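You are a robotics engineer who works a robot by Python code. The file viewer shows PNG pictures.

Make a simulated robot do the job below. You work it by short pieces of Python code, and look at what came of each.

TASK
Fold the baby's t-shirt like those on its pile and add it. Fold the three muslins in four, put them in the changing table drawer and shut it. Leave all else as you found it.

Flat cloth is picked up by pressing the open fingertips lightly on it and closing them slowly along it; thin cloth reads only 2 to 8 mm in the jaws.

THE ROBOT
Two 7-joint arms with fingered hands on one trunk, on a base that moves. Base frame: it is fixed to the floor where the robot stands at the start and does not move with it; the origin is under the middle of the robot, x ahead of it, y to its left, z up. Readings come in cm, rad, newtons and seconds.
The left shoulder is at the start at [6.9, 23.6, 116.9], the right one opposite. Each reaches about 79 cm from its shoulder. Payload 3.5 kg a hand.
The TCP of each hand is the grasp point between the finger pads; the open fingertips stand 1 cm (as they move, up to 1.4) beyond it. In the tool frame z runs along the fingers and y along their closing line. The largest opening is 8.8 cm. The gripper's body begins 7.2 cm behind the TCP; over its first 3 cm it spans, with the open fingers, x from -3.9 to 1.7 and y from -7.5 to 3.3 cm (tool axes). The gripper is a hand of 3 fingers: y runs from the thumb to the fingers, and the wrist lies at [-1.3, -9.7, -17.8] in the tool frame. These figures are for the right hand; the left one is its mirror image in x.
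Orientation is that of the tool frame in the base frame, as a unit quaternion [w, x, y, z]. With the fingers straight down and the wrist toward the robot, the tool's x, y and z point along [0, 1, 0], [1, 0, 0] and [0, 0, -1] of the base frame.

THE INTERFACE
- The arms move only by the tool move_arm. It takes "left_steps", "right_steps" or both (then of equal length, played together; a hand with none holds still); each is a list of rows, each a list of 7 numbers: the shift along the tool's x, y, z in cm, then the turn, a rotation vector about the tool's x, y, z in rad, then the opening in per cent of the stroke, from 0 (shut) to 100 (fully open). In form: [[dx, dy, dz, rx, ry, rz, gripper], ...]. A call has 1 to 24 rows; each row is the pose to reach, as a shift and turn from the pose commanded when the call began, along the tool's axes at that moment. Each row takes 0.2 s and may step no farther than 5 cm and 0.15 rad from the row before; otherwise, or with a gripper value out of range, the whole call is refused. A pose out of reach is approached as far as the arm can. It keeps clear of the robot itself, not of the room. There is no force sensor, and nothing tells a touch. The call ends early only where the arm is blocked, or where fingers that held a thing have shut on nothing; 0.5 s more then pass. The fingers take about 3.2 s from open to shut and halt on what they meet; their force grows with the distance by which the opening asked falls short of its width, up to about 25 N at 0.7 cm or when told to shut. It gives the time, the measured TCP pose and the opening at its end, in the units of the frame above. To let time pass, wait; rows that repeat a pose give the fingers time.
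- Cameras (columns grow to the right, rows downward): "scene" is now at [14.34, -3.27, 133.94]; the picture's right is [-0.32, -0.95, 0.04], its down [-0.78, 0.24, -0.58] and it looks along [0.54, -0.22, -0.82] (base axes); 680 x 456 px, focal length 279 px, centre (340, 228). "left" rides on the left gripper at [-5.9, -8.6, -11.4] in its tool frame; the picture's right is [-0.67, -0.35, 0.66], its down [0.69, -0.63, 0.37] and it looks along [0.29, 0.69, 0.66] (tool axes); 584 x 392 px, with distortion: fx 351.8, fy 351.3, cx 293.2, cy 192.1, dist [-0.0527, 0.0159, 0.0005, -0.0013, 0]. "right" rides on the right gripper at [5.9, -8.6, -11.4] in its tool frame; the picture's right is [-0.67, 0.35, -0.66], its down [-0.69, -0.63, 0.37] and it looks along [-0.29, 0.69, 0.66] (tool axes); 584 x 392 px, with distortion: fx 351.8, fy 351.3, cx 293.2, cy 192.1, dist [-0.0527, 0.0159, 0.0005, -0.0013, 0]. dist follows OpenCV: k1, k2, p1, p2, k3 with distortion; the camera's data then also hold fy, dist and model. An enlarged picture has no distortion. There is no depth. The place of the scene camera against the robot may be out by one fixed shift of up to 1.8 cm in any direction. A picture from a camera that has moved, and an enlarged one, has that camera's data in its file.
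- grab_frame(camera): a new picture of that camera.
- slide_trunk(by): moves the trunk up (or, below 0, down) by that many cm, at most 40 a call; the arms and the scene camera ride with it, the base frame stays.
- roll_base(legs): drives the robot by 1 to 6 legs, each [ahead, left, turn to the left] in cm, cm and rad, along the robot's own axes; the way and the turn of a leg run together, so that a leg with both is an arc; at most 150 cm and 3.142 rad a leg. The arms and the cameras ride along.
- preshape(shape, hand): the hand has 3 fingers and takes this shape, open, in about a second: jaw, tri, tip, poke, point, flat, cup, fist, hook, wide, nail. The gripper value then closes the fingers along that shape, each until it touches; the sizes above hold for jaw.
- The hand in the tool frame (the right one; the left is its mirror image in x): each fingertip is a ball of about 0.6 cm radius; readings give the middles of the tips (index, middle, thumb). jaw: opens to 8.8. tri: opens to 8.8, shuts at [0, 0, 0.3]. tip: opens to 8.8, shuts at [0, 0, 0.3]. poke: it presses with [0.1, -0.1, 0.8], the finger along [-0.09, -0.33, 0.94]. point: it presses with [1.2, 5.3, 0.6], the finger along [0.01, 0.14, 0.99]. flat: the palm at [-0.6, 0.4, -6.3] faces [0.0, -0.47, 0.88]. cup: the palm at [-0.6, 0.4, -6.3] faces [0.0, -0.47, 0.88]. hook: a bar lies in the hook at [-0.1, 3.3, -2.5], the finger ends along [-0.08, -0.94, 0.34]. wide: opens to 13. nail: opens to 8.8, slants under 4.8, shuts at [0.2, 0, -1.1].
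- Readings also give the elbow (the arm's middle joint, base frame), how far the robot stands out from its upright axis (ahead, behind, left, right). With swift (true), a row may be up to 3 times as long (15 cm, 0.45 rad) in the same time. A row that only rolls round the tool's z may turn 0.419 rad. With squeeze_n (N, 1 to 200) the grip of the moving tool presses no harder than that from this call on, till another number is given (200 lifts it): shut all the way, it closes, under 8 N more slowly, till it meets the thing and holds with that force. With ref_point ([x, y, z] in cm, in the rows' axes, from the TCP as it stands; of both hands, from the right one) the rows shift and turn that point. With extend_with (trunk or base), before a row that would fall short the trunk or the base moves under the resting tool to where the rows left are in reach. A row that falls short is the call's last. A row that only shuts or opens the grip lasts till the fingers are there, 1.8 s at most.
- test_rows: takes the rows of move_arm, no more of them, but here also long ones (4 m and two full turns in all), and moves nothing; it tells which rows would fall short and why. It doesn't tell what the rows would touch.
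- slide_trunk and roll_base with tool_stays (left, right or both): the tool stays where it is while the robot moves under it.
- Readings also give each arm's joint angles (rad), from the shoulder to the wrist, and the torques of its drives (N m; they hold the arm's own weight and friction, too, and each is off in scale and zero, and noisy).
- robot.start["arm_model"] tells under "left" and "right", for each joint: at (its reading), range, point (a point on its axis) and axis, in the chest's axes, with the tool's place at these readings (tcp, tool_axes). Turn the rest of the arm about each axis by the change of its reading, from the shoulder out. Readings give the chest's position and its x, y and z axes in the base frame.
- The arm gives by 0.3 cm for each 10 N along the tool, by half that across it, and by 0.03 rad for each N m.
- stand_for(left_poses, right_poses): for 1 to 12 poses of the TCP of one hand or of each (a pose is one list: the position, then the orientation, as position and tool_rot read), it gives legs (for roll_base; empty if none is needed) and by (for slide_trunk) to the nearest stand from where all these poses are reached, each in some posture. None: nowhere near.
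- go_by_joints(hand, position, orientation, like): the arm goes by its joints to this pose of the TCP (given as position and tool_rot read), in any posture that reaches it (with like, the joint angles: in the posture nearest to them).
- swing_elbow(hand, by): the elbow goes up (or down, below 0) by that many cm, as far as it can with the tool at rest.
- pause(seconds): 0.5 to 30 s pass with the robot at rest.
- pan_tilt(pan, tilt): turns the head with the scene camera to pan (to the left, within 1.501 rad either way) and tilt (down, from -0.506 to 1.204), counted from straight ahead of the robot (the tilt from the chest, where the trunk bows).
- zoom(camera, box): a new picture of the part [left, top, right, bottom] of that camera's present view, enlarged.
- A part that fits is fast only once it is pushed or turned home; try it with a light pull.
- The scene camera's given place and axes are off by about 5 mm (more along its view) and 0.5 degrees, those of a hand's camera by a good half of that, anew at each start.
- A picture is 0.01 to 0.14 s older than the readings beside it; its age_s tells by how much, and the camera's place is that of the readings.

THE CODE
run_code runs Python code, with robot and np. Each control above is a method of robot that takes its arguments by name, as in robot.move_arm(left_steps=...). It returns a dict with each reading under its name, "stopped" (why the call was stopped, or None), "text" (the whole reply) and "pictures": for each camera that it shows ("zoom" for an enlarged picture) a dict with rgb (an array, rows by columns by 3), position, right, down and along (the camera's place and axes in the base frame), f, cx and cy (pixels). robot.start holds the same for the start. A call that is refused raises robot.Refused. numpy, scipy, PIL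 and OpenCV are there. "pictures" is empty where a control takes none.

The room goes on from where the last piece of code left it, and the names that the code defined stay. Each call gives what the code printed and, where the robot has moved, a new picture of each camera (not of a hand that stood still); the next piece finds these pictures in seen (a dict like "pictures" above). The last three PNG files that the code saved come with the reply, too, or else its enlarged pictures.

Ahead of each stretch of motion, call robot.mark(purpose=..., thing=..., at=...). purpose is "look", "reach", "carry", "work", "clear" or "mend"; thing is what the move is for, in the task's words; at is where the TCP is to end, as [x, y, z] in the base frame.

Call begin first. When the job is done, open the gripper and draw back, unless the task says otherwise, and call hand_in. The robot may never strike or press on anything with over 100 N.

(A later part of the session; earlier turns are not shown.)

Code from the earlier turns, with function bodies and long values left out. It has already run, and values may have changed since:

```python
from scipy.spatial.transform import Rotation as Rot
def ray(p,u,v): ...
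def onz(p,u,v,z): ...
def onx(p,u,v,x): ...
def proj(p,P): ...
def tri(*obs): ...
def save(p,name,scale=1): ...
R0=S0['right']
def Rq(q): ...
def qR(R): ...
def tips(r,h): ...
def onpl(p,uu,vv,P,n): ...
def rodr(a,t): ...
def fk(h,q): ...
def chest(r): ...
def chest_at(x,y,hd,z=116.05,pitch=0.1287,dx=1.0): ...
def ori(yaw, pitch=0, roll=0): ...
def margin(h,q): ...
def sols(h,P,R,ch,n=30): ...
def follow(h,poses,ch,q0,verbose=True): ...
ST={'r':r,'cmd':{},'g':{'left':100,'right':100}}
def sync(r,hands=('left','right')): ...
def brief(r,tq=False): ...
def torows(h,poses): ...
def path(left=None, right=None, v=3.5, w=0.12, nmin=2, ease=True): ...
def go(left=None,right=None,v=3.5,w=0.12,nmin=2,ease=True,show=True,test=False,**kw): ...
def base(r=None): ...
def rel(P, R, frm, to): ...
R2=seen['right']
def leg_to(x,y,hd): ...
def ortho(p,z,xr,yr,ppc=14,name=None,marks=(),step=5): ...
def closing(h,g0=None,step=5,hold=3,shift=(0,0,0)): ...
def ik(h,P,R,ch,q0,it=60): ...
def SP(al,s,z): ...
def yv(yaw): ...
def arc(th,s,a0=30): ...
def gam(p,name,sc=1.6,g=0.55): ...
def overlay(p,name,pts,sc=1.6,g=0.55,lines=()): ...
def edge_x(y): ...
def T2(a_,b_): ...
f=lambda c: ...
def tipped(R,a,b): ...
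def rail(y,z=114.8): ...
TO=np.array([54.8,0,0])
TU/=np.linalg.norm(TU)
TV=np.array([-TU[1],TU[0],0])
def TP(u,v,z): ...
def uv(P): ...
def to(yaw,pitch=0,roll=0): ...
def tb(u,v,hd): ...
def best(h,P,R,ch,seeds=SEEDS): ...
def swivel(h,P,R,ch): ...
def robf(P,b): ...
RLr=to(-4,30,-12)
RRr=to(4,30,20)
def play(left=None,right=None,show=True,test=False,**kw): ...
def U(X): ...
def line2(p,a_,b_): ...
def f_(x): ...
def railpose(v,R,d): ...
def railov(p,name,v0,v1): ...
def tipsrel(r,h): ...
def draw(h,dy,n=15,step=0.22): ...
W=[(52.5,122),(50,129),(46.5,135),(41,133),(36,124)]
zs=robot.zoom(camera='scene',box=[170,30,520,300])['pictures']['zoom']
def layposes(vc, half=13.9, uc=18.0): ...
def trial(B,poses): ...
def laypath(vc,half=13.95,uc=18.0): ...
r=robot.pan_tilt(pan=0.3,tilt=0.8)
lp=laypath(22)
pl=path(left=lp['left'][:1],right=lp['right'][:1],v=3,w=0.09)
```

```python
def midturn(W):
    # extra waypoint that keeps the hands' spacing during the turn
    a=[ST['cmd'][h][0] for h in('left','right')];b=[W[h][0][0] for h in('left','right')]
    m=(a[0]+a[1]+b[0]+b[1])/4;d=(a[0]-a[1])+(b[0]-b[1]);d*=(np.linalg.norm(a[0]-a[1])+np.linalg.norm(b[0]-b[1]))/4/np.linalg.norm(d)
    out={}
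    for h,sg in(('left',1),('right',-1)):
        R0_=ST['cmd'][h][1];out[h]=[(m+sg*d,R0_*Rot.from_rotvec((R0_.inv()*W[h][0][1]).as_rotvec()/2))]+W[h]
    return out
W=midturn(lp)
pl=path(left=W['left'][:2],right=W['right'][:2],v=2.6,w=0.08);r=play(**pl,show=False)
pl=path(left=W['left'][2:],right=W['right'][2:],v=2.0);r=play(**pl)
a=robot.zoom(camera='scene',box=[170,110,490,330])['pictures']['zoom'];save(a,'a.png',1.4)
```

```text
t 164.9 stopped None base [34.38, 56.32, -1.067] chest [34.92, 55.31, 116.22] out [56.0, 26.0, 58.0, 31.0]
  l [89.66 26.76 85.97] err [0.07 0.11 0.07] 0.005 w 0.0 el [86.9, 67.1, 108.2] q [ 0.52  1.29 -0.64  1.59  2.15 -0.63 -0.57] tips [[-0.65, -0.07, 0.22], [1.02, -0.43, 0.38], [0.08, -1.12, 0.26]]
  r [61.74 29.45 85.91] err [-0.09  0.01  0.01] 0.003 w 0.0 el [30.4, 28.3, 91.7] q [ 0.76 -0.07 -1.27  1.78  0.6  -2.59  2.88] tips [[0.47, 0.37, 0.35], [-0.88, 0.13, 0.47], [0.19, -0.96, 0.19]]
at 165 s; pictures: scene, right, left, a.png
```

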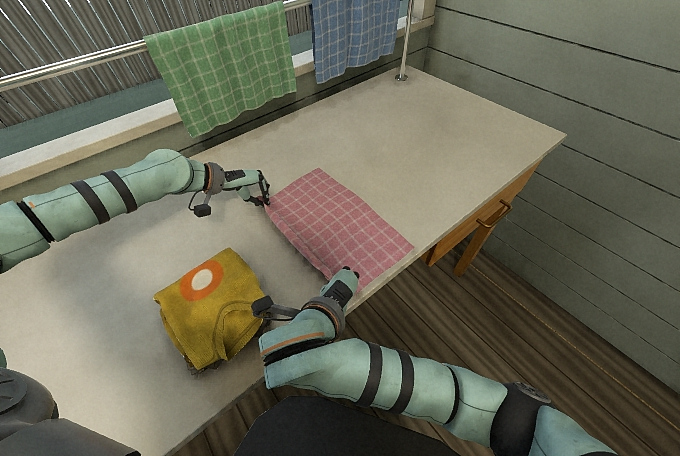

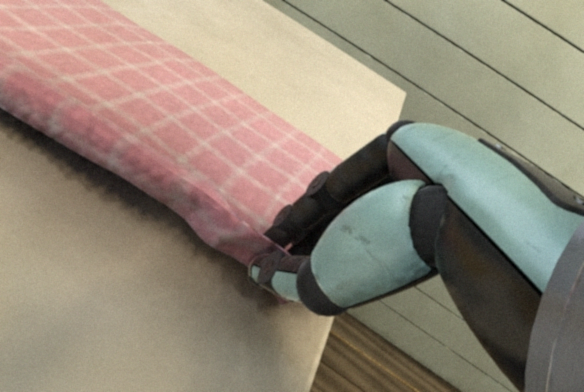

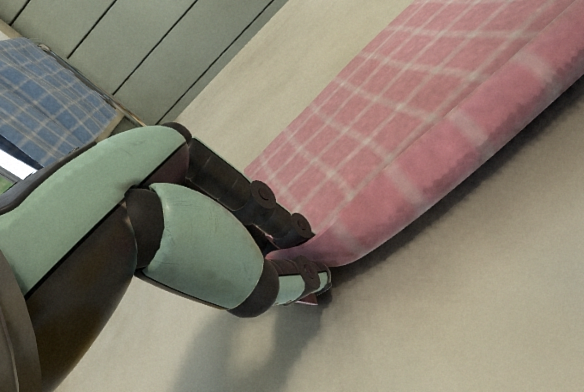

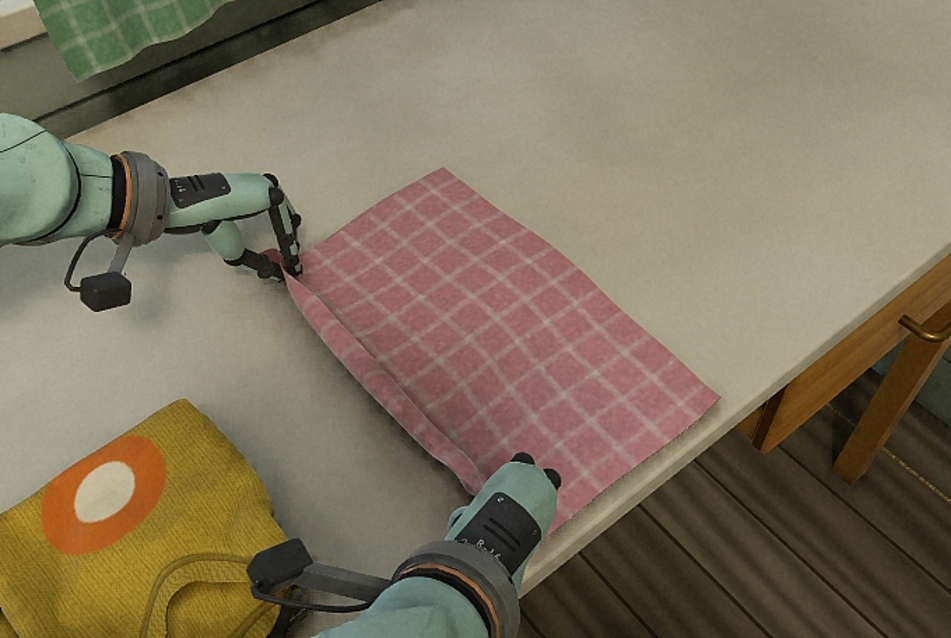

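```python
def release(vc,half=13.95,uc=18.0):
    v0=vc+8
    return dict(left=[(TP(uc+half,v0+1.2,86.0),to(-90,10,-6),28),(TP(uc+half,v0+4.2,86.1),to(-88,8,-6),34),(TP(uc+half+1,v0+4,93),to(-78,15,-6),45)],
               right=[(TP(uc-half,v0+1.2,86.0),to(-78,10,20),28),(TP(uc-half,v0+4.2,86.2),to(-70,8,20),34),(TP(uc-half-3,v0+1,93),to(-62,15,20),45)])
robot.mark(purpose='clear',thing='the pink muslin',at=[float(x) for x in TP(1,31,93)])
r=go(**release(22),v=2)
a=robot.zoom(camera='scene',box=[220,140,460,330])['pictures']['zoom'];save(a,'a.png',1.4)
def orthoT(p,z,ur,vr,ppc=16,name=None,marks=(),step=5):
    q=dict(p);Z=np.array([TU,TV,[0,0,1]]);q['position']=Z@(np.array(p['position'])-TO)
    for k in('right','down','along'): q[k]=Z@np.array(p[k])
    return ortho(q,z,ur,vr,ppc,name,marks,step)
orthoT(a,84.4,(-4,40),(4,42),name='b.png')
```

```text
t 168.2 stopped None base [34.38, 56.31, -1.067] chest [34.92, 55.3, 116.24] out [55.0, 26.0, 60.0, 30.0]
  l [90.86 30.56 92.97] err [-0.12  0.03 -0.03] 0.005 w 3.88 el [87.0, 71.1, 118.1] q [ 0.56  1.66 -0.77  1.87  1.9  -0.34 -0.08] tips [[-0.49, 2.61, 0.34], [0.92, 2.61, 0.35], [0.01, -2.65, 0.2]]
  r [58.84 30.77 92.93] err [-0.1   0.03 -0.07] 0.001 w 3.69 el [27.8, 23.5, 93.1] q [ 0.82  0.1  -1.21  2.19  0.74 -2.52  2.56] tips [[0.46, 2.54, 0.34], [-0.87, 2.59, 0.22], [0.03, -2.55, 0.24]]
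at 168 s; pictures: scene, right, left, a.png, b.png
```

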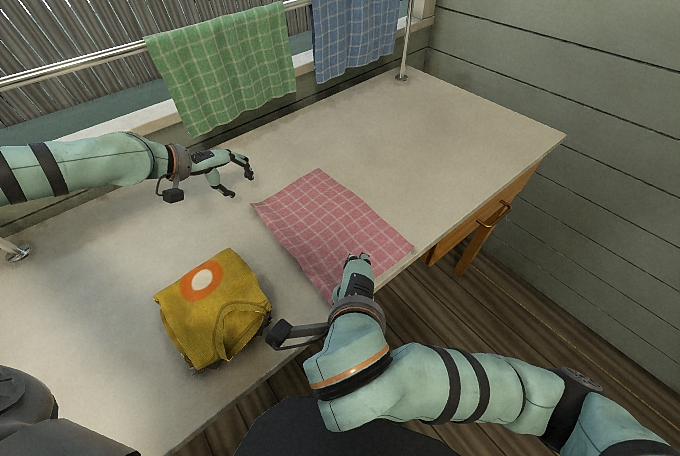

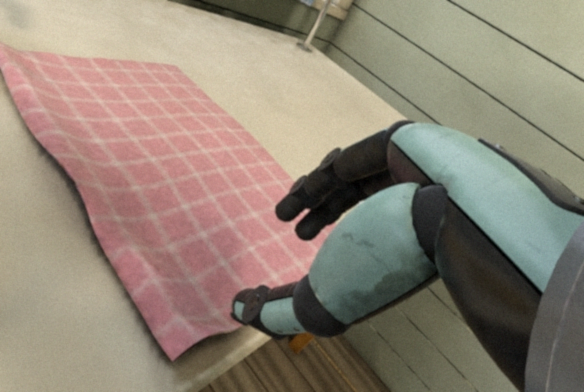

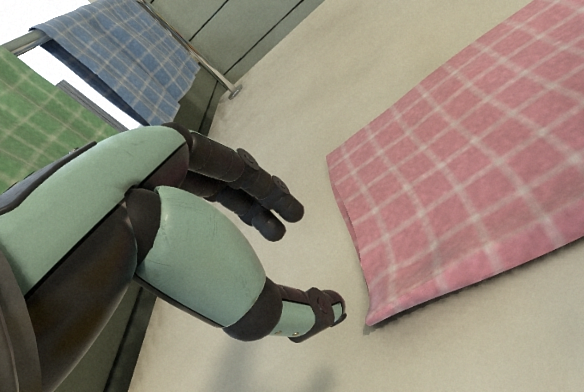

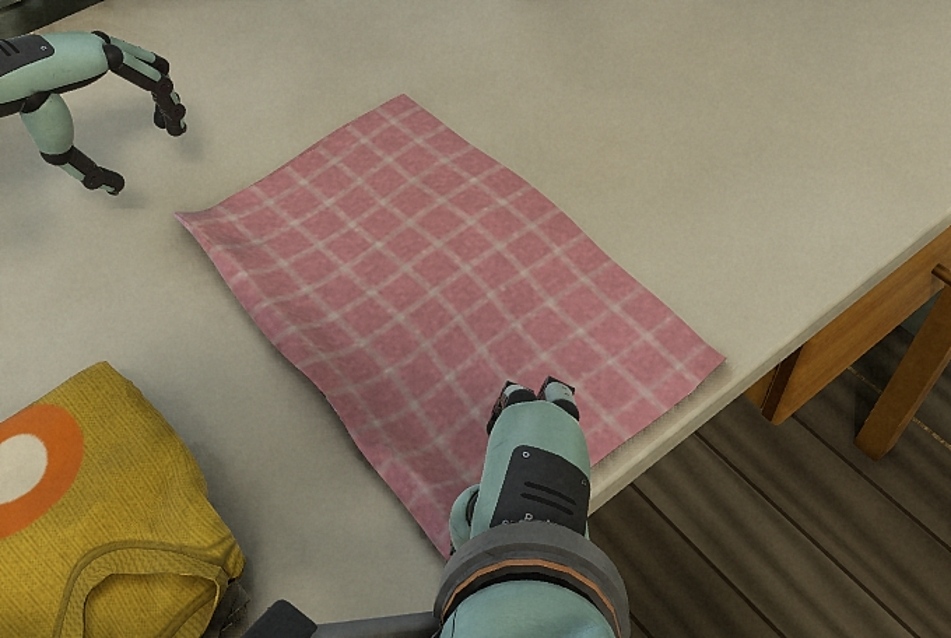

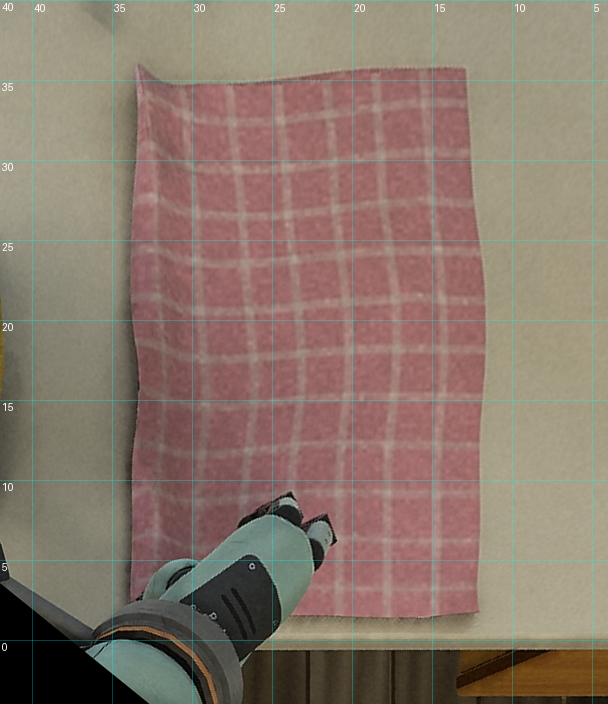

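```python
PK=a;Lp=seen['left'];Rp=seen['right']
b=robot.zoom(camera='left',box=[300,130,450,340])['pictures']['zoom'];save(b,'a.png',1.8)
c=robot.zoom(camera='scene',box=[350,220,430,280])['pictures']['zoom'];save(c,'c.png',1.3)
orthoT(b,84.3,(26,40),(8,38),ppc=30,name='b.png')
```

```text
at 168 s; pictures: a.png, c.png, b.png
```

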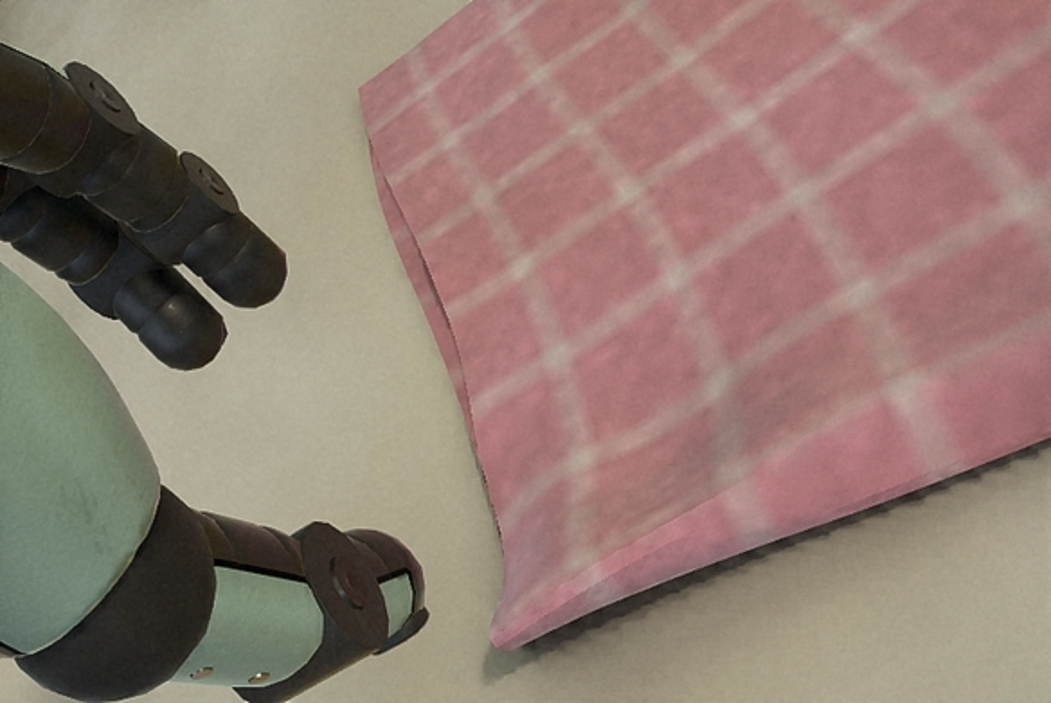

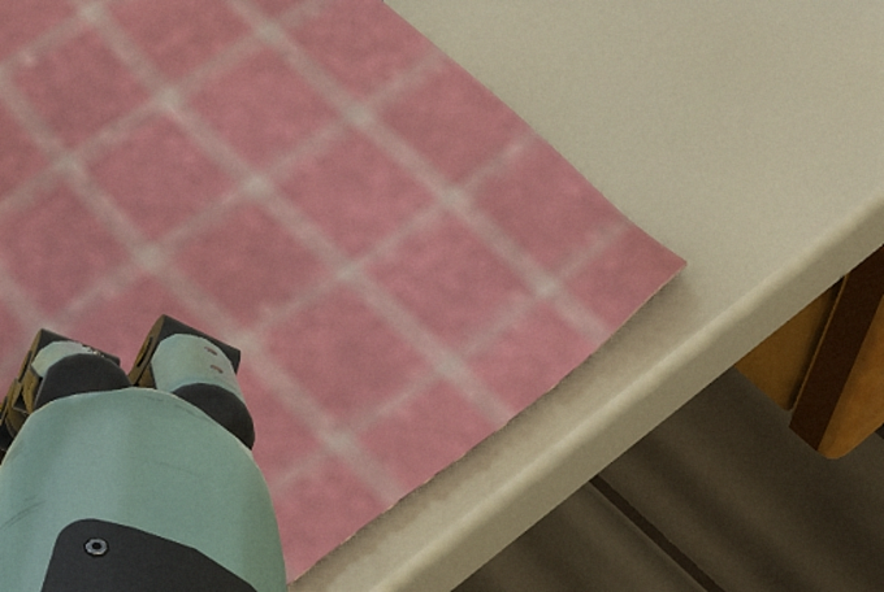

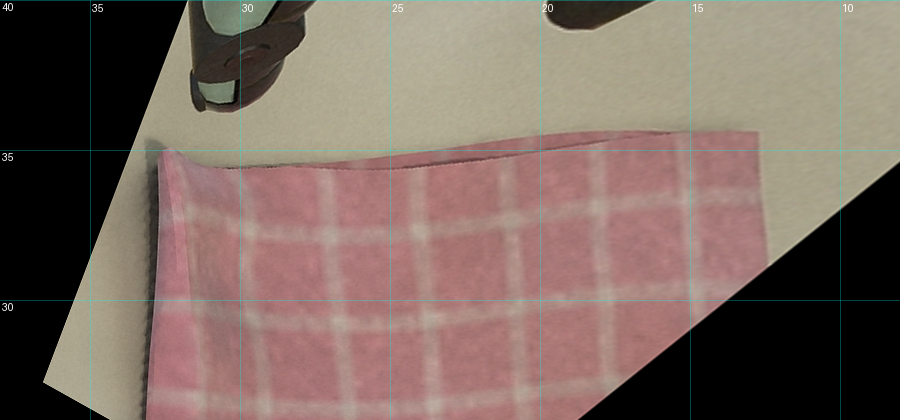

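```python
def to_rail(vL,vR,name,bv=None,bu=-22.6):
    B=tb(bu,(vL+vR)/2 if bv is None else bv,0);sync(ST['r'])
    Pl,Rl=rel(TP(48,vL+0.7,120),RLr,B,base());Pr,Rr=rel(TP(48,vR-1.2,120),RRr,B,base())
    robot.mark(purpose='reach',thing=name,at=[float(x) for x in TP(48,vR-1.2,120)])
    PL,PR=ST['cmd']['left'][0],ST['cmd']['right'][0]
    r=go(left=[(Pl,Rl,50)],right=[(Pr,Rr,50)],v=4,w=0.13)
    return B
B=to_rail(33.8,8.2,'the green muslin')
```

```text
t 172.2 stopped None base [34.38, 56.31, -1.067] chest [34.85, 54.99, 116.2] out [75.0, 26.0, 45.0, 45.0]
  l [ 80.31   0.83 119.94] err [ 0.02 -0.17 -0.06] 0.004 w 4.28 el [83.3, 44.5, 119.0] q [ 1.52  0.88 -0.81  1.41  1.15 -1.15  1.17] tips [[-0.49, 2.66, 0.22], [0.91, 2.78, 0.22], [0.08, -2.76, 0.23]]
  r [ 56.17 -12.36 119.98] err [-0.03 -0.08 -0.02] 0.004 w 4.26 el [18.3, 8.5, 115.3] q [ 1.39  0.81 -0.57  1.39  1.2  -1.14  1.02] tips [[0.5, 2.81, 0.33], [-0.98, 2.8, 0.32], [0.02, -2.84, 0.28]]
at 172 s; pictures: scene, right, left
```

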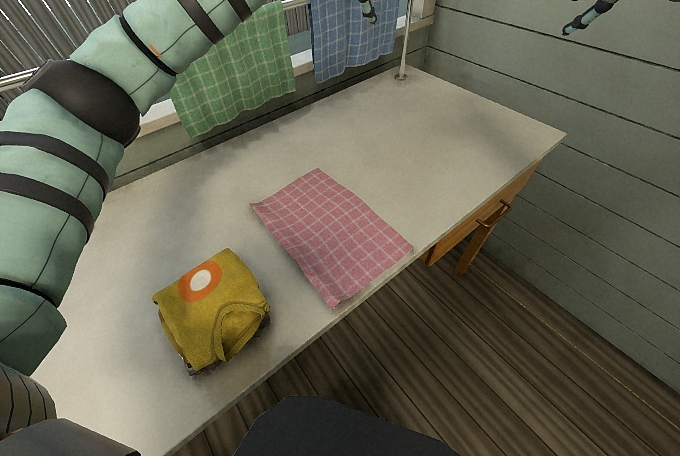

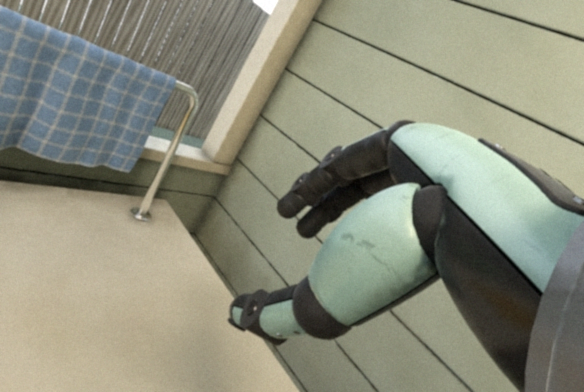

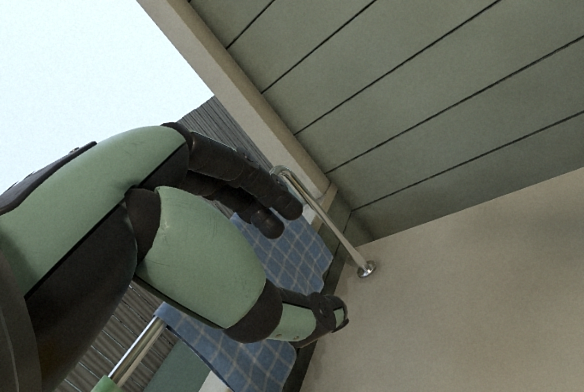

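```python
r=robot.roll_base(legs=[leg_to(*B)]);sync(r);brief(r);print(uv(base()))
r=robot.pan_tilt(pan=0.0,tilt=0.62)
zl=robot.zoom(camera='left',box=[230,180,400,330])['pictures']['zoom']
zr=robot.zoom(camera='right',box=[210,180,380,330])['pictures']['zoom']
railov(zl,'a.png',26,44);railov(zr,'b.png',-2,16)
```

```text
t 175.7 stopped None base [33.94, 22.86, -0.109] chest [35.3, 22.75, 116.2] out [75.0, 26.0, 45.0, 45.0]
  l [105.66  29.04 119.95] err [0. 0. 0.] 0.000 w 4.28 el [71.6, 56.5, 119.0] q [ 1.52  0.88 -0.81  1.42  1.16 -1.15  1.17] tips [[-0.49, 2.66, 0.22], [0.91, 2.78, 0.22], [0.08, -2.76, 0.23]]
  r [102.67   1.7  120.02] err [0. 0. 0.] 0.000 w 4.26 el [63.9, -17.4, 115.3] q [ 1.39  0.81 -0.57  1.39  1.2  -1.15  1.02] tips [[0.5, 2.81, 0.33], [-0.98, 2.8, 0.32], [0.02, -2.84, 0.28]]
[-23.04  20.66]
at 177 s; pictures: scene, right, left, a.png, b.png
```

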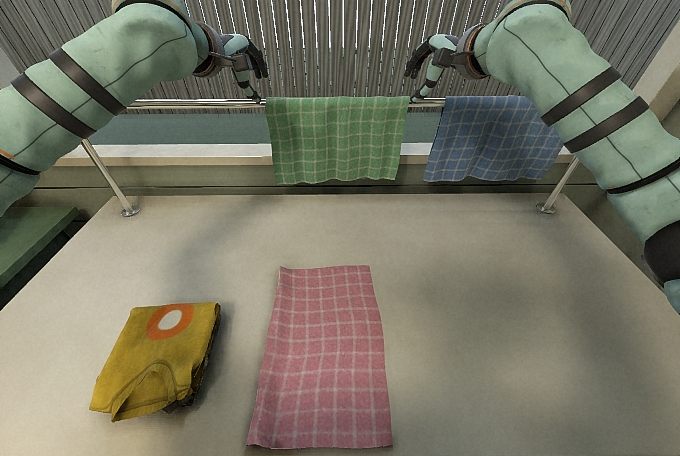

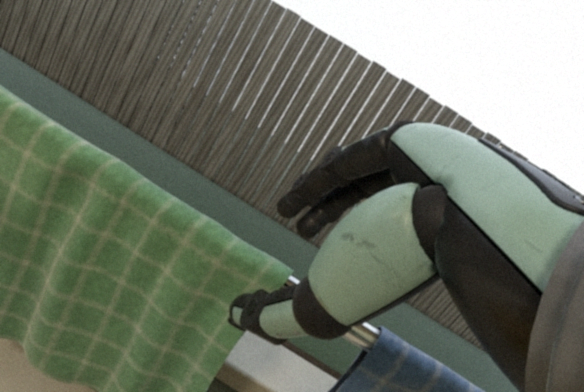

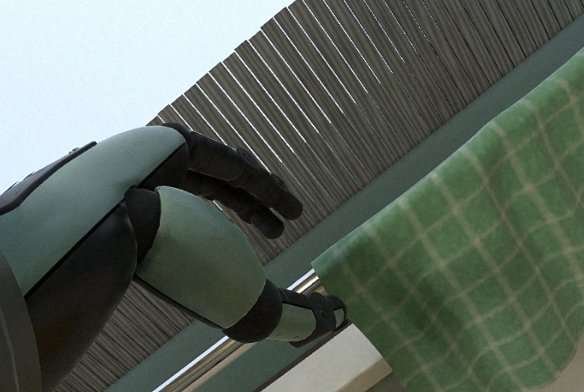

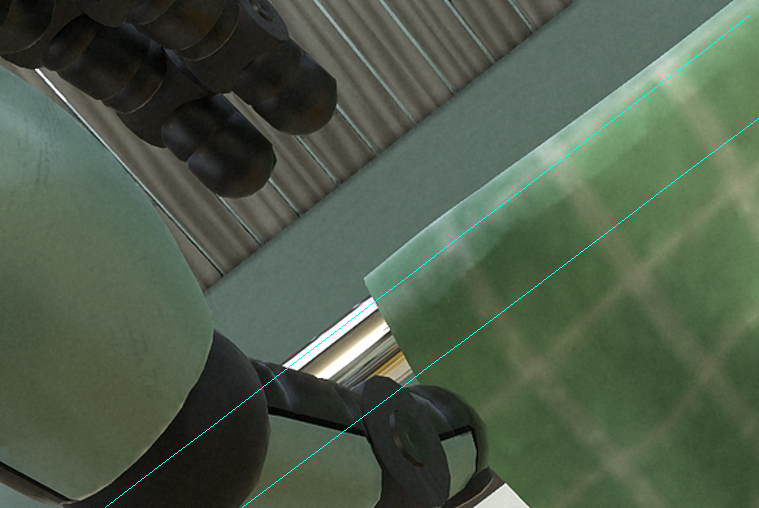

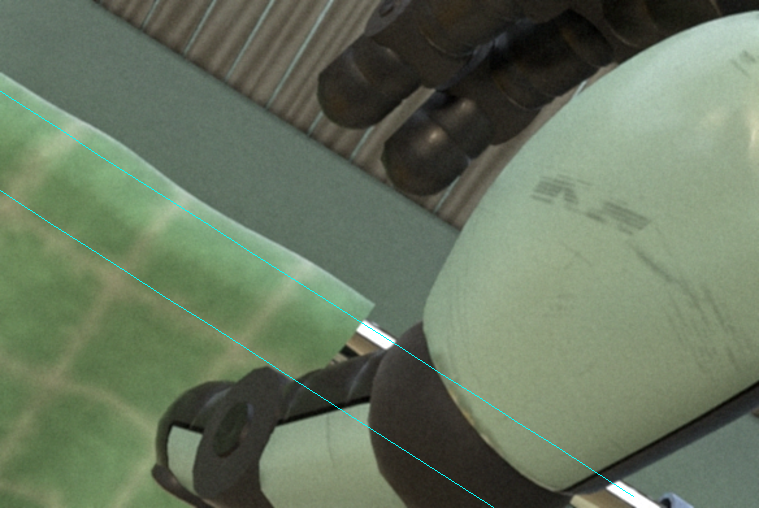

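```python
RU,RZ=55.8,114.2
eL=uv(onpl(zl,364/1.3,279/1.3,TP(RU+0.4,0,0),TU))[1];eR=uv(onpl(zr,375/1.3,305/1.3,TP(RU+0.4,0,0),TU))[1];print(eL,eR)
def grab_rail(vL,vR,name):
    robot.mark(purpose='reach',thing=name,at=[float(x) for x in railpose(vR,RRr,-0.5)])
    pl=path(left=[(railpose(vL,RLr,3.0),RLr,50),(railpose(vL,RLr,-0.5),RLr,38)],right=[(railpose(vR,RRr,3.0),RRr,50),(railpose(vR,RRr,-0.5),RRr,38)],v=1.8)
    for h in pl: pl[h]+= [(pl[h][-1][0],pl[h][-1][1],0)]
    r=play(**pl,squeeze_n=8,show=False);brief(r);print(tipsrel(r,'left'),tipsrel(r,'right'));return r
vL,vR=eL-2.3,eR+2.3
r=grab_rail(vL,vR,'the green muslin')
```

```text
35.54795579335213 4.649147310162901
t 180.5 stopped None base [33.94, 22.85, -0.109] chest [35.38, 22.74, 116.2] out [82.0, 26.0, 38.0, 38.0]
  l [113.86  27.41 114.08] err [ 0.13 -0.03  0.05] 0.006 w 1.03 el [73.5, 49.5, 117.3] q [ 1.55  0.64 -0.84  0.91  1.09 -0.83  0.83] tips [[-0.5, 1.21, 0.39], [0.98, 1.23, 0.57], [-0.02, -1.68, 0.34]]
  r [111.22   1.4  114.13] err [0.11 0.   0.09] 0.005 w 1.18 el [67.0, -10.8, 115.2] q [ 1.48  0.58 -0.59  0.84  1.19 -0.82  0.58] tips [[0.51, 1.46, 0.51], [-0.94, 1.54, 0.41], [0.07, -1.6, 0.33]]
[array([1.36, 0.25, 1.39]), array([ 1.73, -0.16,  1.73]), array([-1.07, -1.25,  1.64])] [array([1.57, 0.4 , 1.62]), array([1.93, 0.09, 1.93]), array([-1.05, -1.12,  1.54])]
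at 181 s; pictures: scene, right, left
```

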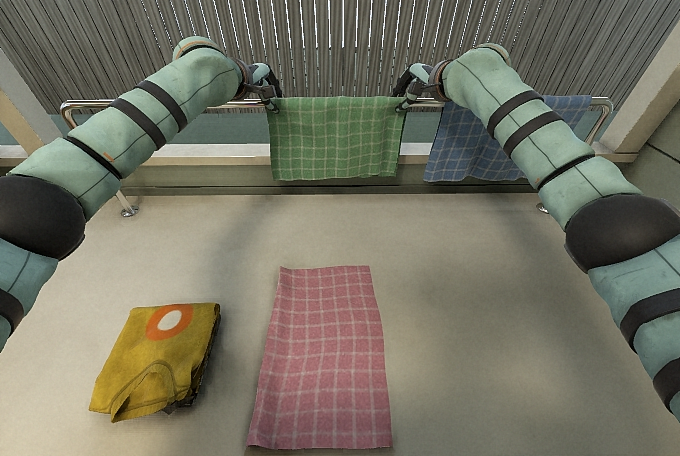

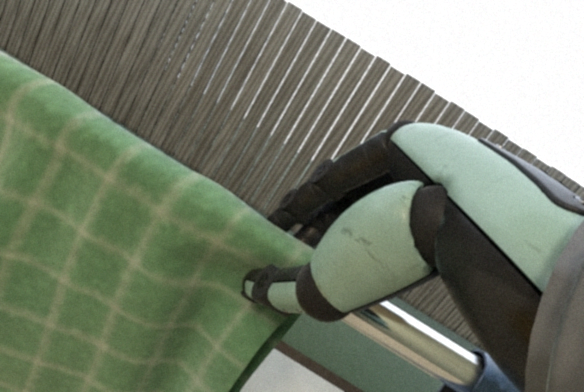

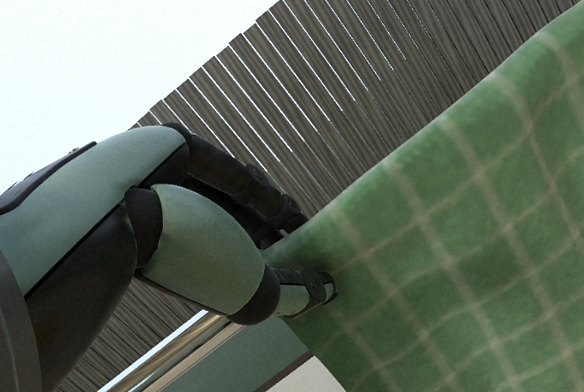

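```python
robot.mark(purpose='work',thing='the green muslin',at=[float(x) for x in railpose(vR,RRr,2.6)])
def draw2(h,dy,n=15,step=0.22):
    P,R=ST['cmd'][h];M=R.as_matrix();z=M[:,2].copy();z-=0.25*(z@TV)*TV
    return [(P-z*step*(k+1)+M[:,1]*dy*min(1,(k+1)/6),R,0) for k in range(n)]
r=play(left=draw2('left',-0.2),right=draw2('right',-0.05),show=False);brief(r)
zs=robot.zoom(camera='scene',box=[220,60,460,200])['pictures']['zoom']
```

```text
t 185.1 stopped None base [33.94, 22.85, -0.109] chest [35.34, 22.75, 116.2] out [81.0, 26.0, 40.0, 40.0]
  l [112.04  28.22 116.75] err [-0.03 -0.    0.02] 0.005 w 0.74 el [73.1, 51.5, 118.0] q [ 1.55  0.71 -0.82  1.04  1.12 -0.94  0.91] tips [[-0.34, 0.54, 0.27], [1.04, 0.55, 0.32], [-0.18, -0.63, 0.07]]
  r [109.51   0.69 116.73] err [-0.    0.06  0.03] 0.003 w 0.63 el [66.4, -12.6, 115.6] q [ 1.47  0.64 -0.58  0.96  1.21 -0.92  0.67] tips [[0.54, 0.61, 0.37], [-1.0, 0.86, 0.19], [0.09, -0.64, 0.04]]
at 185 s; pictures: scene, right, left, 230_zoom.png
```

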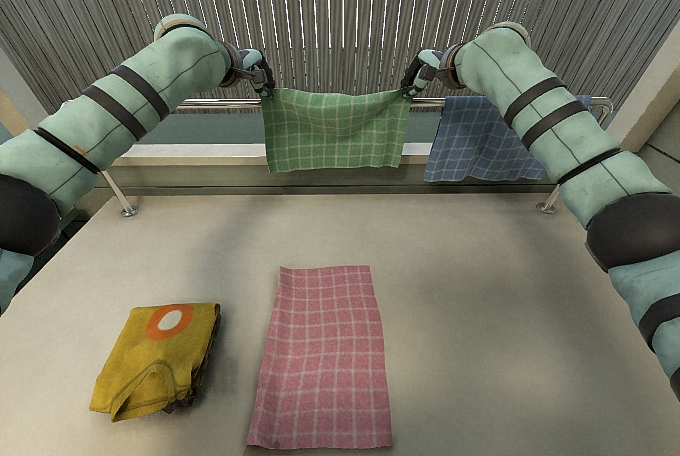

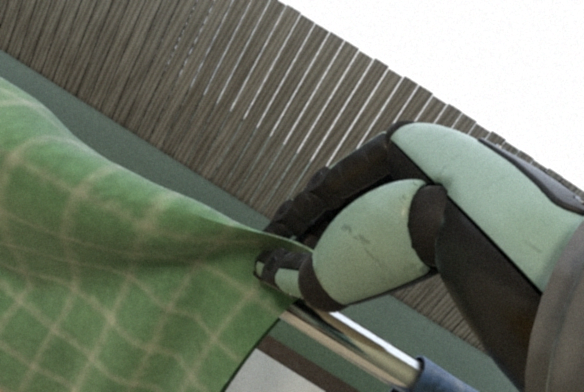

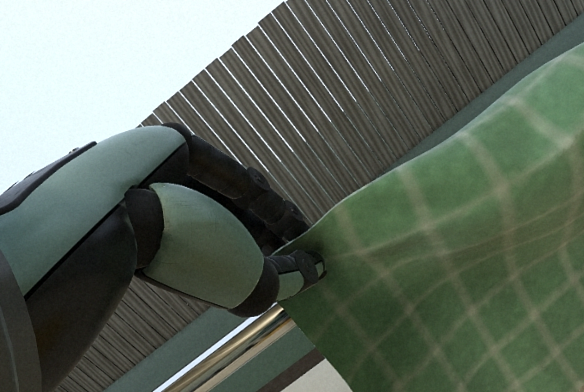

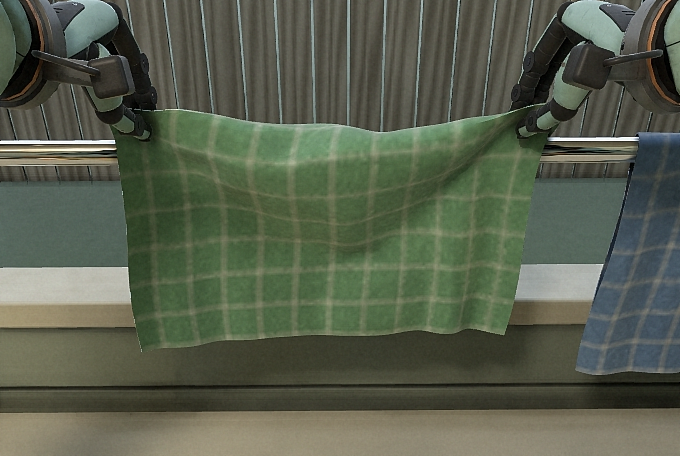

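```python
def lift_off(vm,half,name):
    robot.mark(purpose='carry',thing=name,at=[float(x) for x in TP(36,vm-half,124)])
    W=[(52.5,122),(50,129),(46.5,135),(41,133),(36,124)]
    return play(**path(left=[(TP(a_,vm+half,z),) for a_,z in W],right=[(TP(a_,vm-half,z),) for a_,z in W],v=2.2),squeeze_n=12)
r=lift_off((vL+vR)/2,14.25,'the green muslin')
zs=robot.zoom(camera='scene',box=[170,20,520,260])['pictures']['zoom']
```

```text
t 190.0 stopped None base [33.94, 22.85, -0.109] chest [35.25, 22.76, 116.11] out [62.0, 26.0, 50.0, 51.0]
  l [ 94.1   30.62 124.05] err [0.05 0.04 0.05] 0.005 w 0.23 el [68.0, 62.5, 122.1] q [ 1.54  1.13 -0.77  1.9   1.34 -1.44  1.51] tips [[-0.52, 0.43, 0.33], [0.93, 0.39, 0.27], [-0.17, -0.81, 0.22]]
  r [ 91.2    2.29 124.06] err [-0.    0.07  0.06] 0.004 w 0.3 el [59.3, -23.1, 117.4] q [ 1.35  1.05 -0.51  1.87  1.35 -1.41  1.39] tips [[0.5, 0.6, 0.4], [-1.05, 0.66, 0.27], [0.1, -0.67, 0.19]]
at 191 s; pictures: scene, right, left, 234_zoom.png
```

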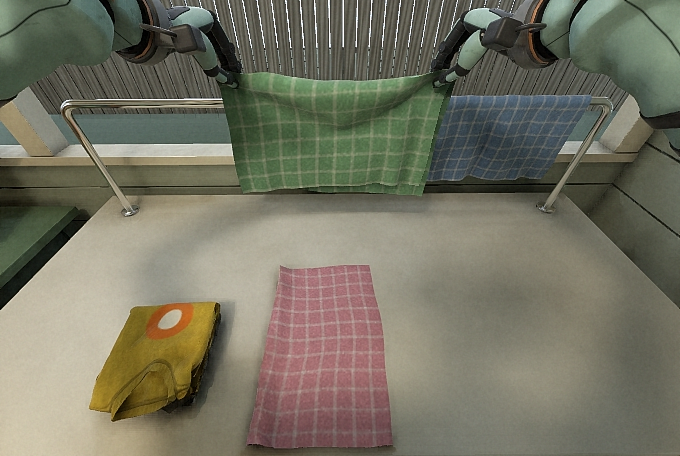

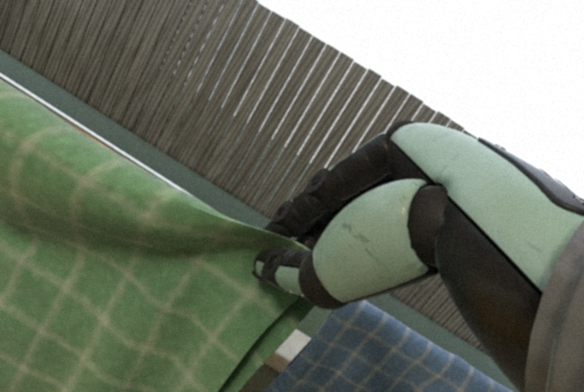

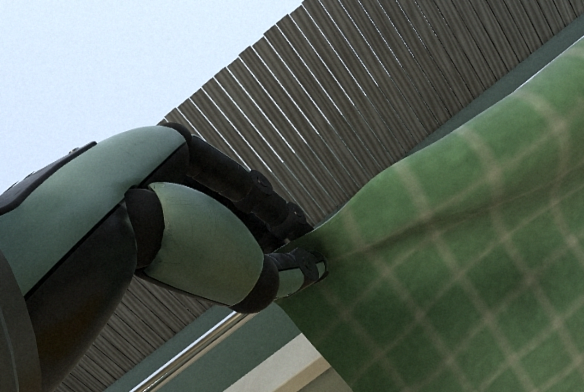

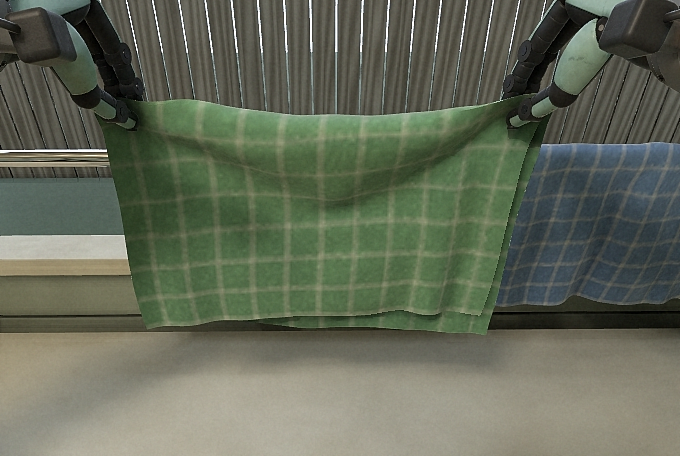

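```python
vc=-3.5
robot.mark(purpose='carry',thing='the green muslin',at=[float(x) for x in TP(4,vc+8,85.9)])
r=robot.roll_base(legs=[leg_to(*tb(-26,vc+32,-57))]);sync(r);print(uv(base()),r['stopped'])
r=robot.pan_tilt(pan=0.3,tilt=0.8)
W=midturn(laypath(vc,14.65,19))
pl=path(left=W['left'][:2],right=W['right'][:2],v=2.6,w=0.08);r=play(**pl,show=False)
pl=path(left=W['left'][2:],right=W['right'][2:],v=2.0);r=play(**pl)
a=robot.zoom(camera='scene',box=[170,110,490,330])['pictures']['zoom'];save(a,'a.png',1.4)
```

```text
[-25.81  28.19] None
t 204.5 stopped None base [31.94, 30.63, -1.094] chest [32.6, 30.11, 116.11] out [56.0, 26.0, 58.0, 31.0]
  l [88.75  1.13 85.79] err [ 0.02  0.02 -0.11] 0.002 w 0.25 el [83.6, 41.5, 104.7] q [ 0.39  1.19 -0.38  1.53  2.06 -0.8  -0.51] tips [[-0.59, 0.51, 0.23], [0.93, 0.39, 0.27], [-0.14, -0.7, 0.07]]
  r [59.7   4.01 85.82] err [ 0.12 -0.03 -0.08] 0.007 w 0.32 el [28.2, 3.0, 92.3] q [ 0.8  -0.08 -1.29  1.75  0.62 -2.57  2.89] tips [[0.45, 0.65, 0.4], [-1.01, 0.71, 0.17], [0.02, -0.62, 0.23]]
at 204 s; pictures: scene, right, left, a.png
```

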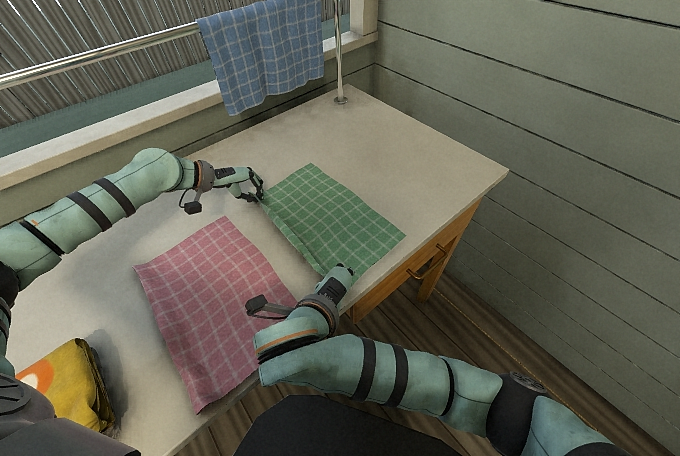

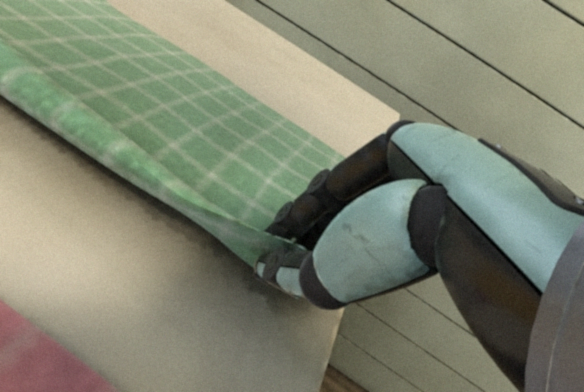

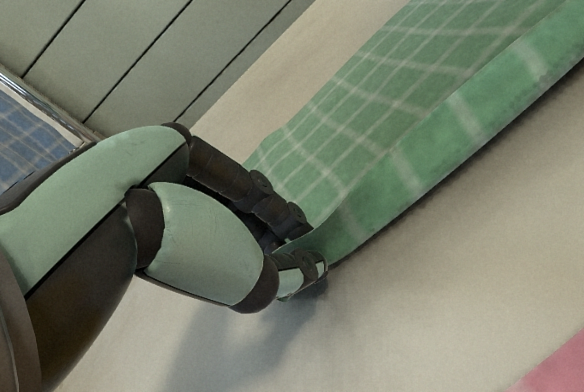

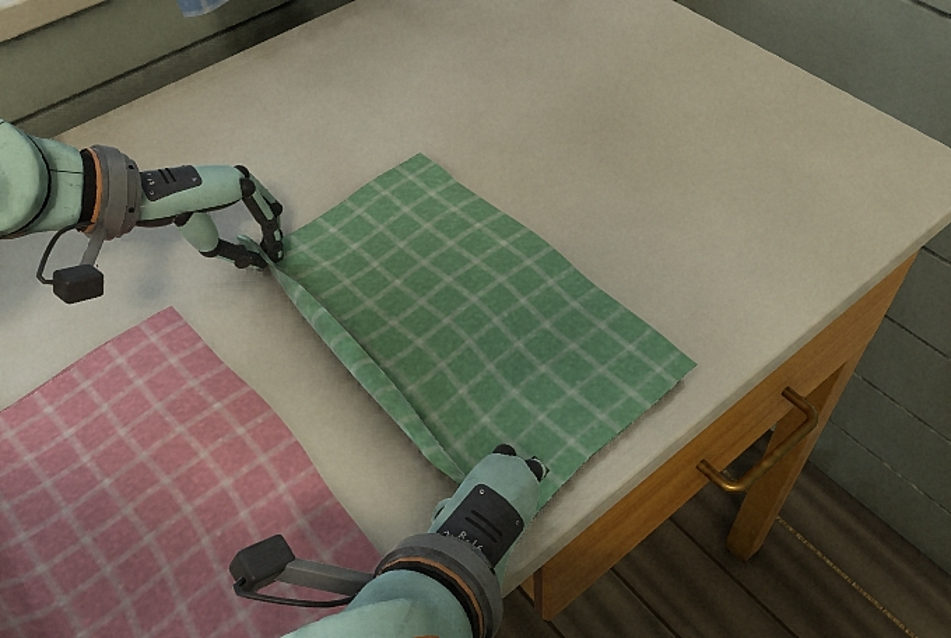

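```python
robot.mark(purpose='clear',thing='the green muslin',at=[float(x) for x in TP(1,vc+9,93)])
r=go(**release(vc,14.65,19),v=2)
a=robot.zoom(camera='scene',box=[220,130,460,330])['pictures']['zoom']
orthoT(a,84.4,(-4,42),(-20,20),name='b.png')
hd_=robot.zoom(camera='scene',box=[380,190,500,310])['pictures']['zoom'];save(hd_,'a.png',1.3)
print('handle R corner',[ (U(X),e) for X,e in [tri((R0,196,116),(R2,103,370)),tri((R0,97,5),(R2,99,258)),tri((R0,220,103),(R2,140,366))]])
```

```text
t 207.7 stopped None base [31.94, 30.63, -1.094] chest [32.56, 30.13, 116.16] out [55.0, 26.0, 60.0, 30.0]
  l [90.1   4.93 92.95] err [-0.03 -0.06 -0.05] 0.003 w 3.78 el [84.5, 46.3, 114.4] q [ 0.26  1.55 -0.37  1.81  1.89 -0.51 -0.07] tips [[-0.54, 2.5, 0.33], [1.02, 2.44, 0.31], [-0.04, -2.59, 0.26]]
  r [56.77  5.33 92.92] err [ 0.08 -0.01 -0.08] 0.002 w 3.88 el [25.4, -2.0, 93.7] q [ 0.86  0.1  -1.21  2.17  0.76 -2.48  2.56] tips [[0.56, 2.54, 0.28], [-0.91, 2.61, 0.38], [-0.08, -2.59, 0.24]]
handle R corner [(array([ -2.5 , -25.21,  73.32]), [0.09, 0.09]), (array([ -2.71, -14.82,  73.34]), [0.1, 0.1]), (array([  0.85, -25.46,  73.11]), [0.02, 0.02])]
at 208 s; pictures: scene, right, left, b.png, a.png
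```

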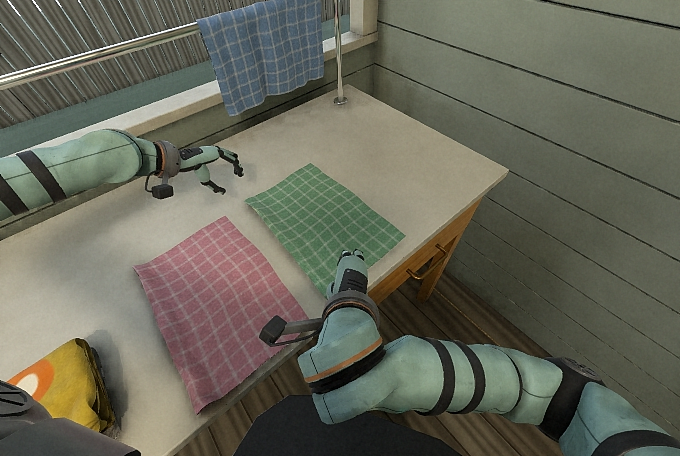

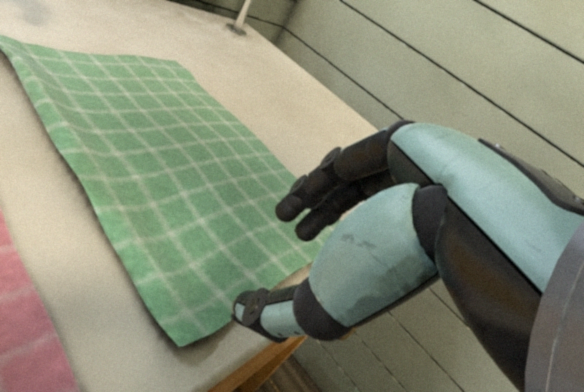

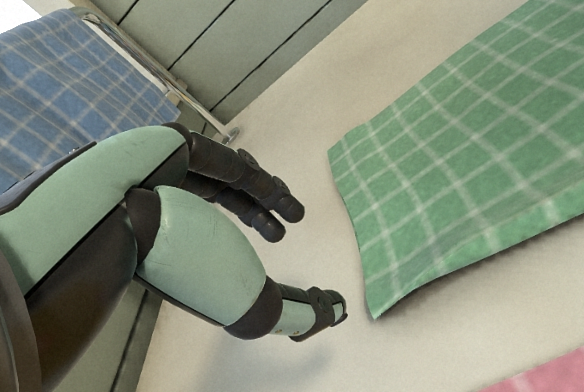

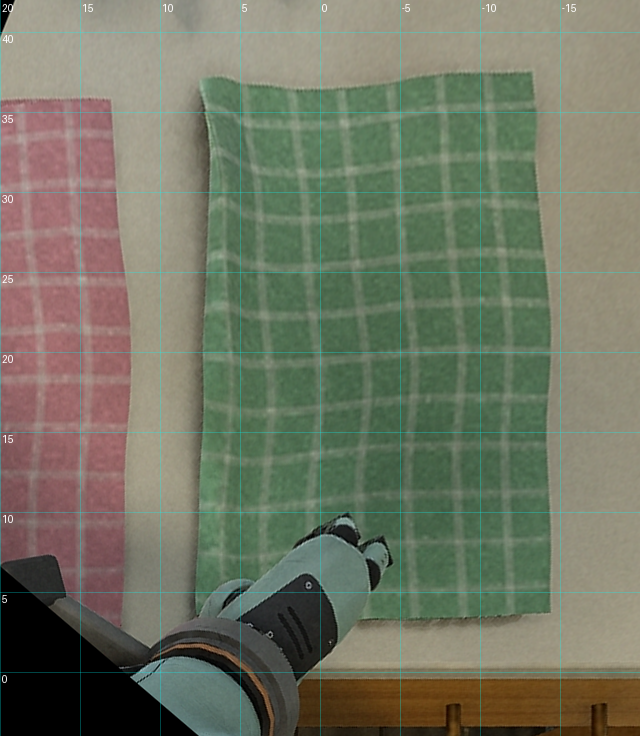

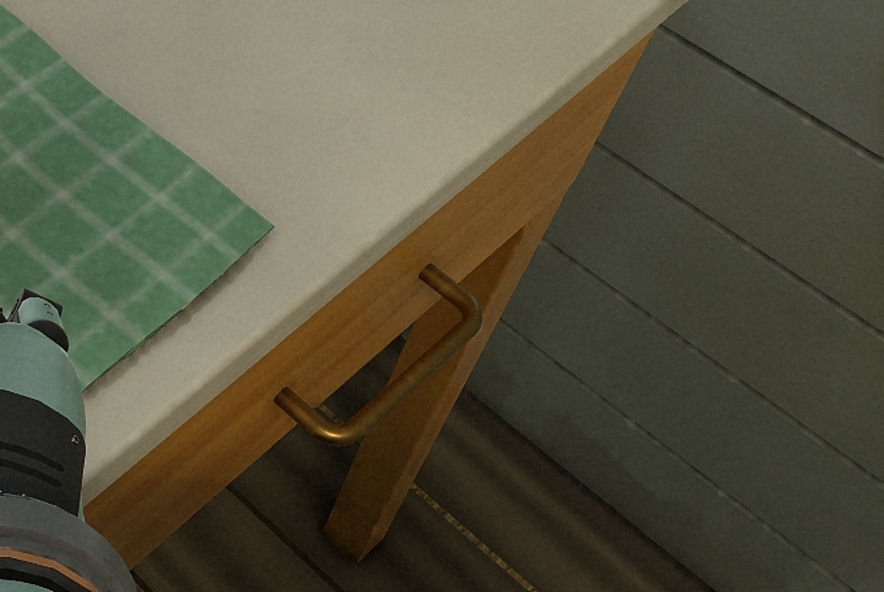

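```python
GN=a
print('wall',U(onz(hd_,470/1.3,388/1.3,0)),U(onz(hd_,715/1.3,590/1.3,0)))
print('handle',[(U(X),e) for X,e in [tri((hd_,472/1.3,318/1.3),(R0,196,116),(R2,103,370)),tri((hd_,338/1.3,433/1.3),(R0,97,5),(R2,99,258)),tri((hd_,424/1.3,270/1.3),(R0,220,103),(R2,140,366))]])
B=to_rail(-5.5,-31.8,'the blue muslin',bv=-13,bu=-23.0)
```

```text
wall [  7.5 -68.7   0. ] [-21.94 -68.41   0.  ]
handle [(array([ -2.38, -25.15,  72.99]), [0.15, 0.2, 0.06]), (array([ -2.5 , -14.73,  73.13]), [0.17, 0.05, 0.21]), (array([  0.93, -25.46,  73.04]), [0.06, 0.03, 0.06])]
t 211.9 stopped None base [31.94, 30.63, -1.094] chest [32.44, 29.79, 116.12] out [76.0, 26.0, 40.0, 48.0]
  l [ 71.83 -28.66 119.99] err [ 0.02  0.03 -0.01] 0.001 w 4.31 el [77.0, 13.8, 117.3] q [ 1.52  0.68 -0.71  1.32  1.05 -1.26  1.19] tips [[-0.54, 2.77, 0.31], [1.03, 2.83, 0.32], [0.0, -2.71, 0.31]]
  r [ 46.78 -41.64 120.16] err [ 0.02 -0.01  0.16] 0.003 w 4.29 el [11.5, -16.1, 115.8] q [ 1.36  0.91 -0.55  1.32  1.34 -1.07  0.84] tips [[0.51, 2.85, 0.26], [-1.0, 2.61, 0.42], [0.08, -2.84, 0.14]]
at 212 s; pictures: scene, right, left
```

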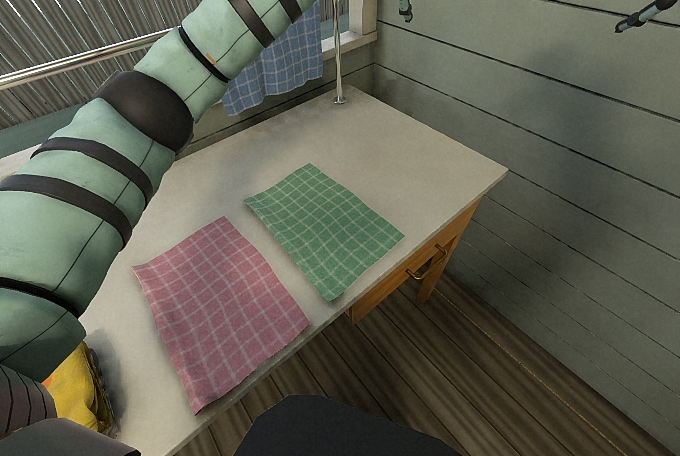

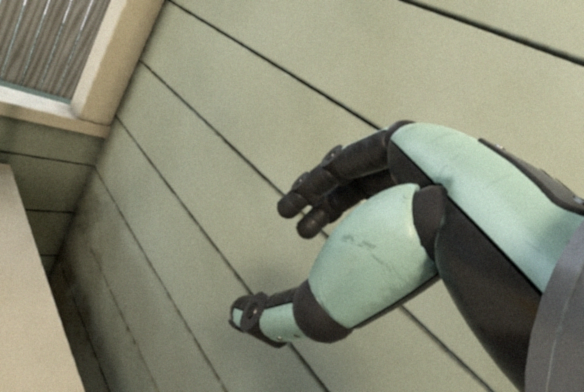

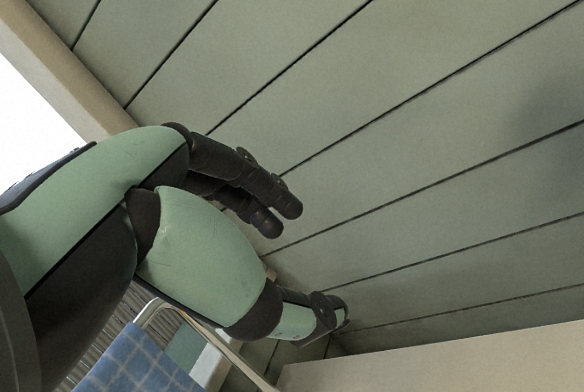

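```python
r=robot.roll_base(legs=[leg_to(*B)]);sync(r);brief(r);print(uv(base()))
r=robot.pan_tilt(pan=-0.05,tilt=0.62)
RU,RZ=56.0,114.2
zl=robot.zoom(camera='left',box=[230,180,400,330])['pictures']['zoom']
zr=robot.zoom(camera='right',box=[210,180,380,330])['pictures']['zoom']
railov(zl,'a.png',-13,5);railov(zr,'b.png',-40,-22)
```

```text
t 215.3 stopped None base [31.13, -10.16, -0.095] chest [32.2, -10.45, 116.11] out [76.0, 25.0, 40.0, 48.0]
  l [102.71  -9.08 119.85] err [0. 0. 0.] 0.000 w 4.31 el [69.7, 18.4, 117.3] q [ 1.52  0.68 -0.71  1.32  1.05 -1.26  1.18] tips [[-0.54, 2.77, 0.31], [1.03, 2.83, 0.32], [0.02, -2.84, 0.28]]
  r [ 99.98 -37.12 120.08] err [0. 0. 0.] 0.000 w 4.31 el [59.3, -52.9, 115.8] q [ 1.36  0.91 -0.55  1.33  1.34 -1.07  0.84] tips [[0.51, 2.85, 0.26], [-1.0, 2.61, 0.42], [0.08, -2.84, 0.14]]
[-22.54 -12.48]
at 217 s; pictures: scene, right, left, a.png, b.png
```

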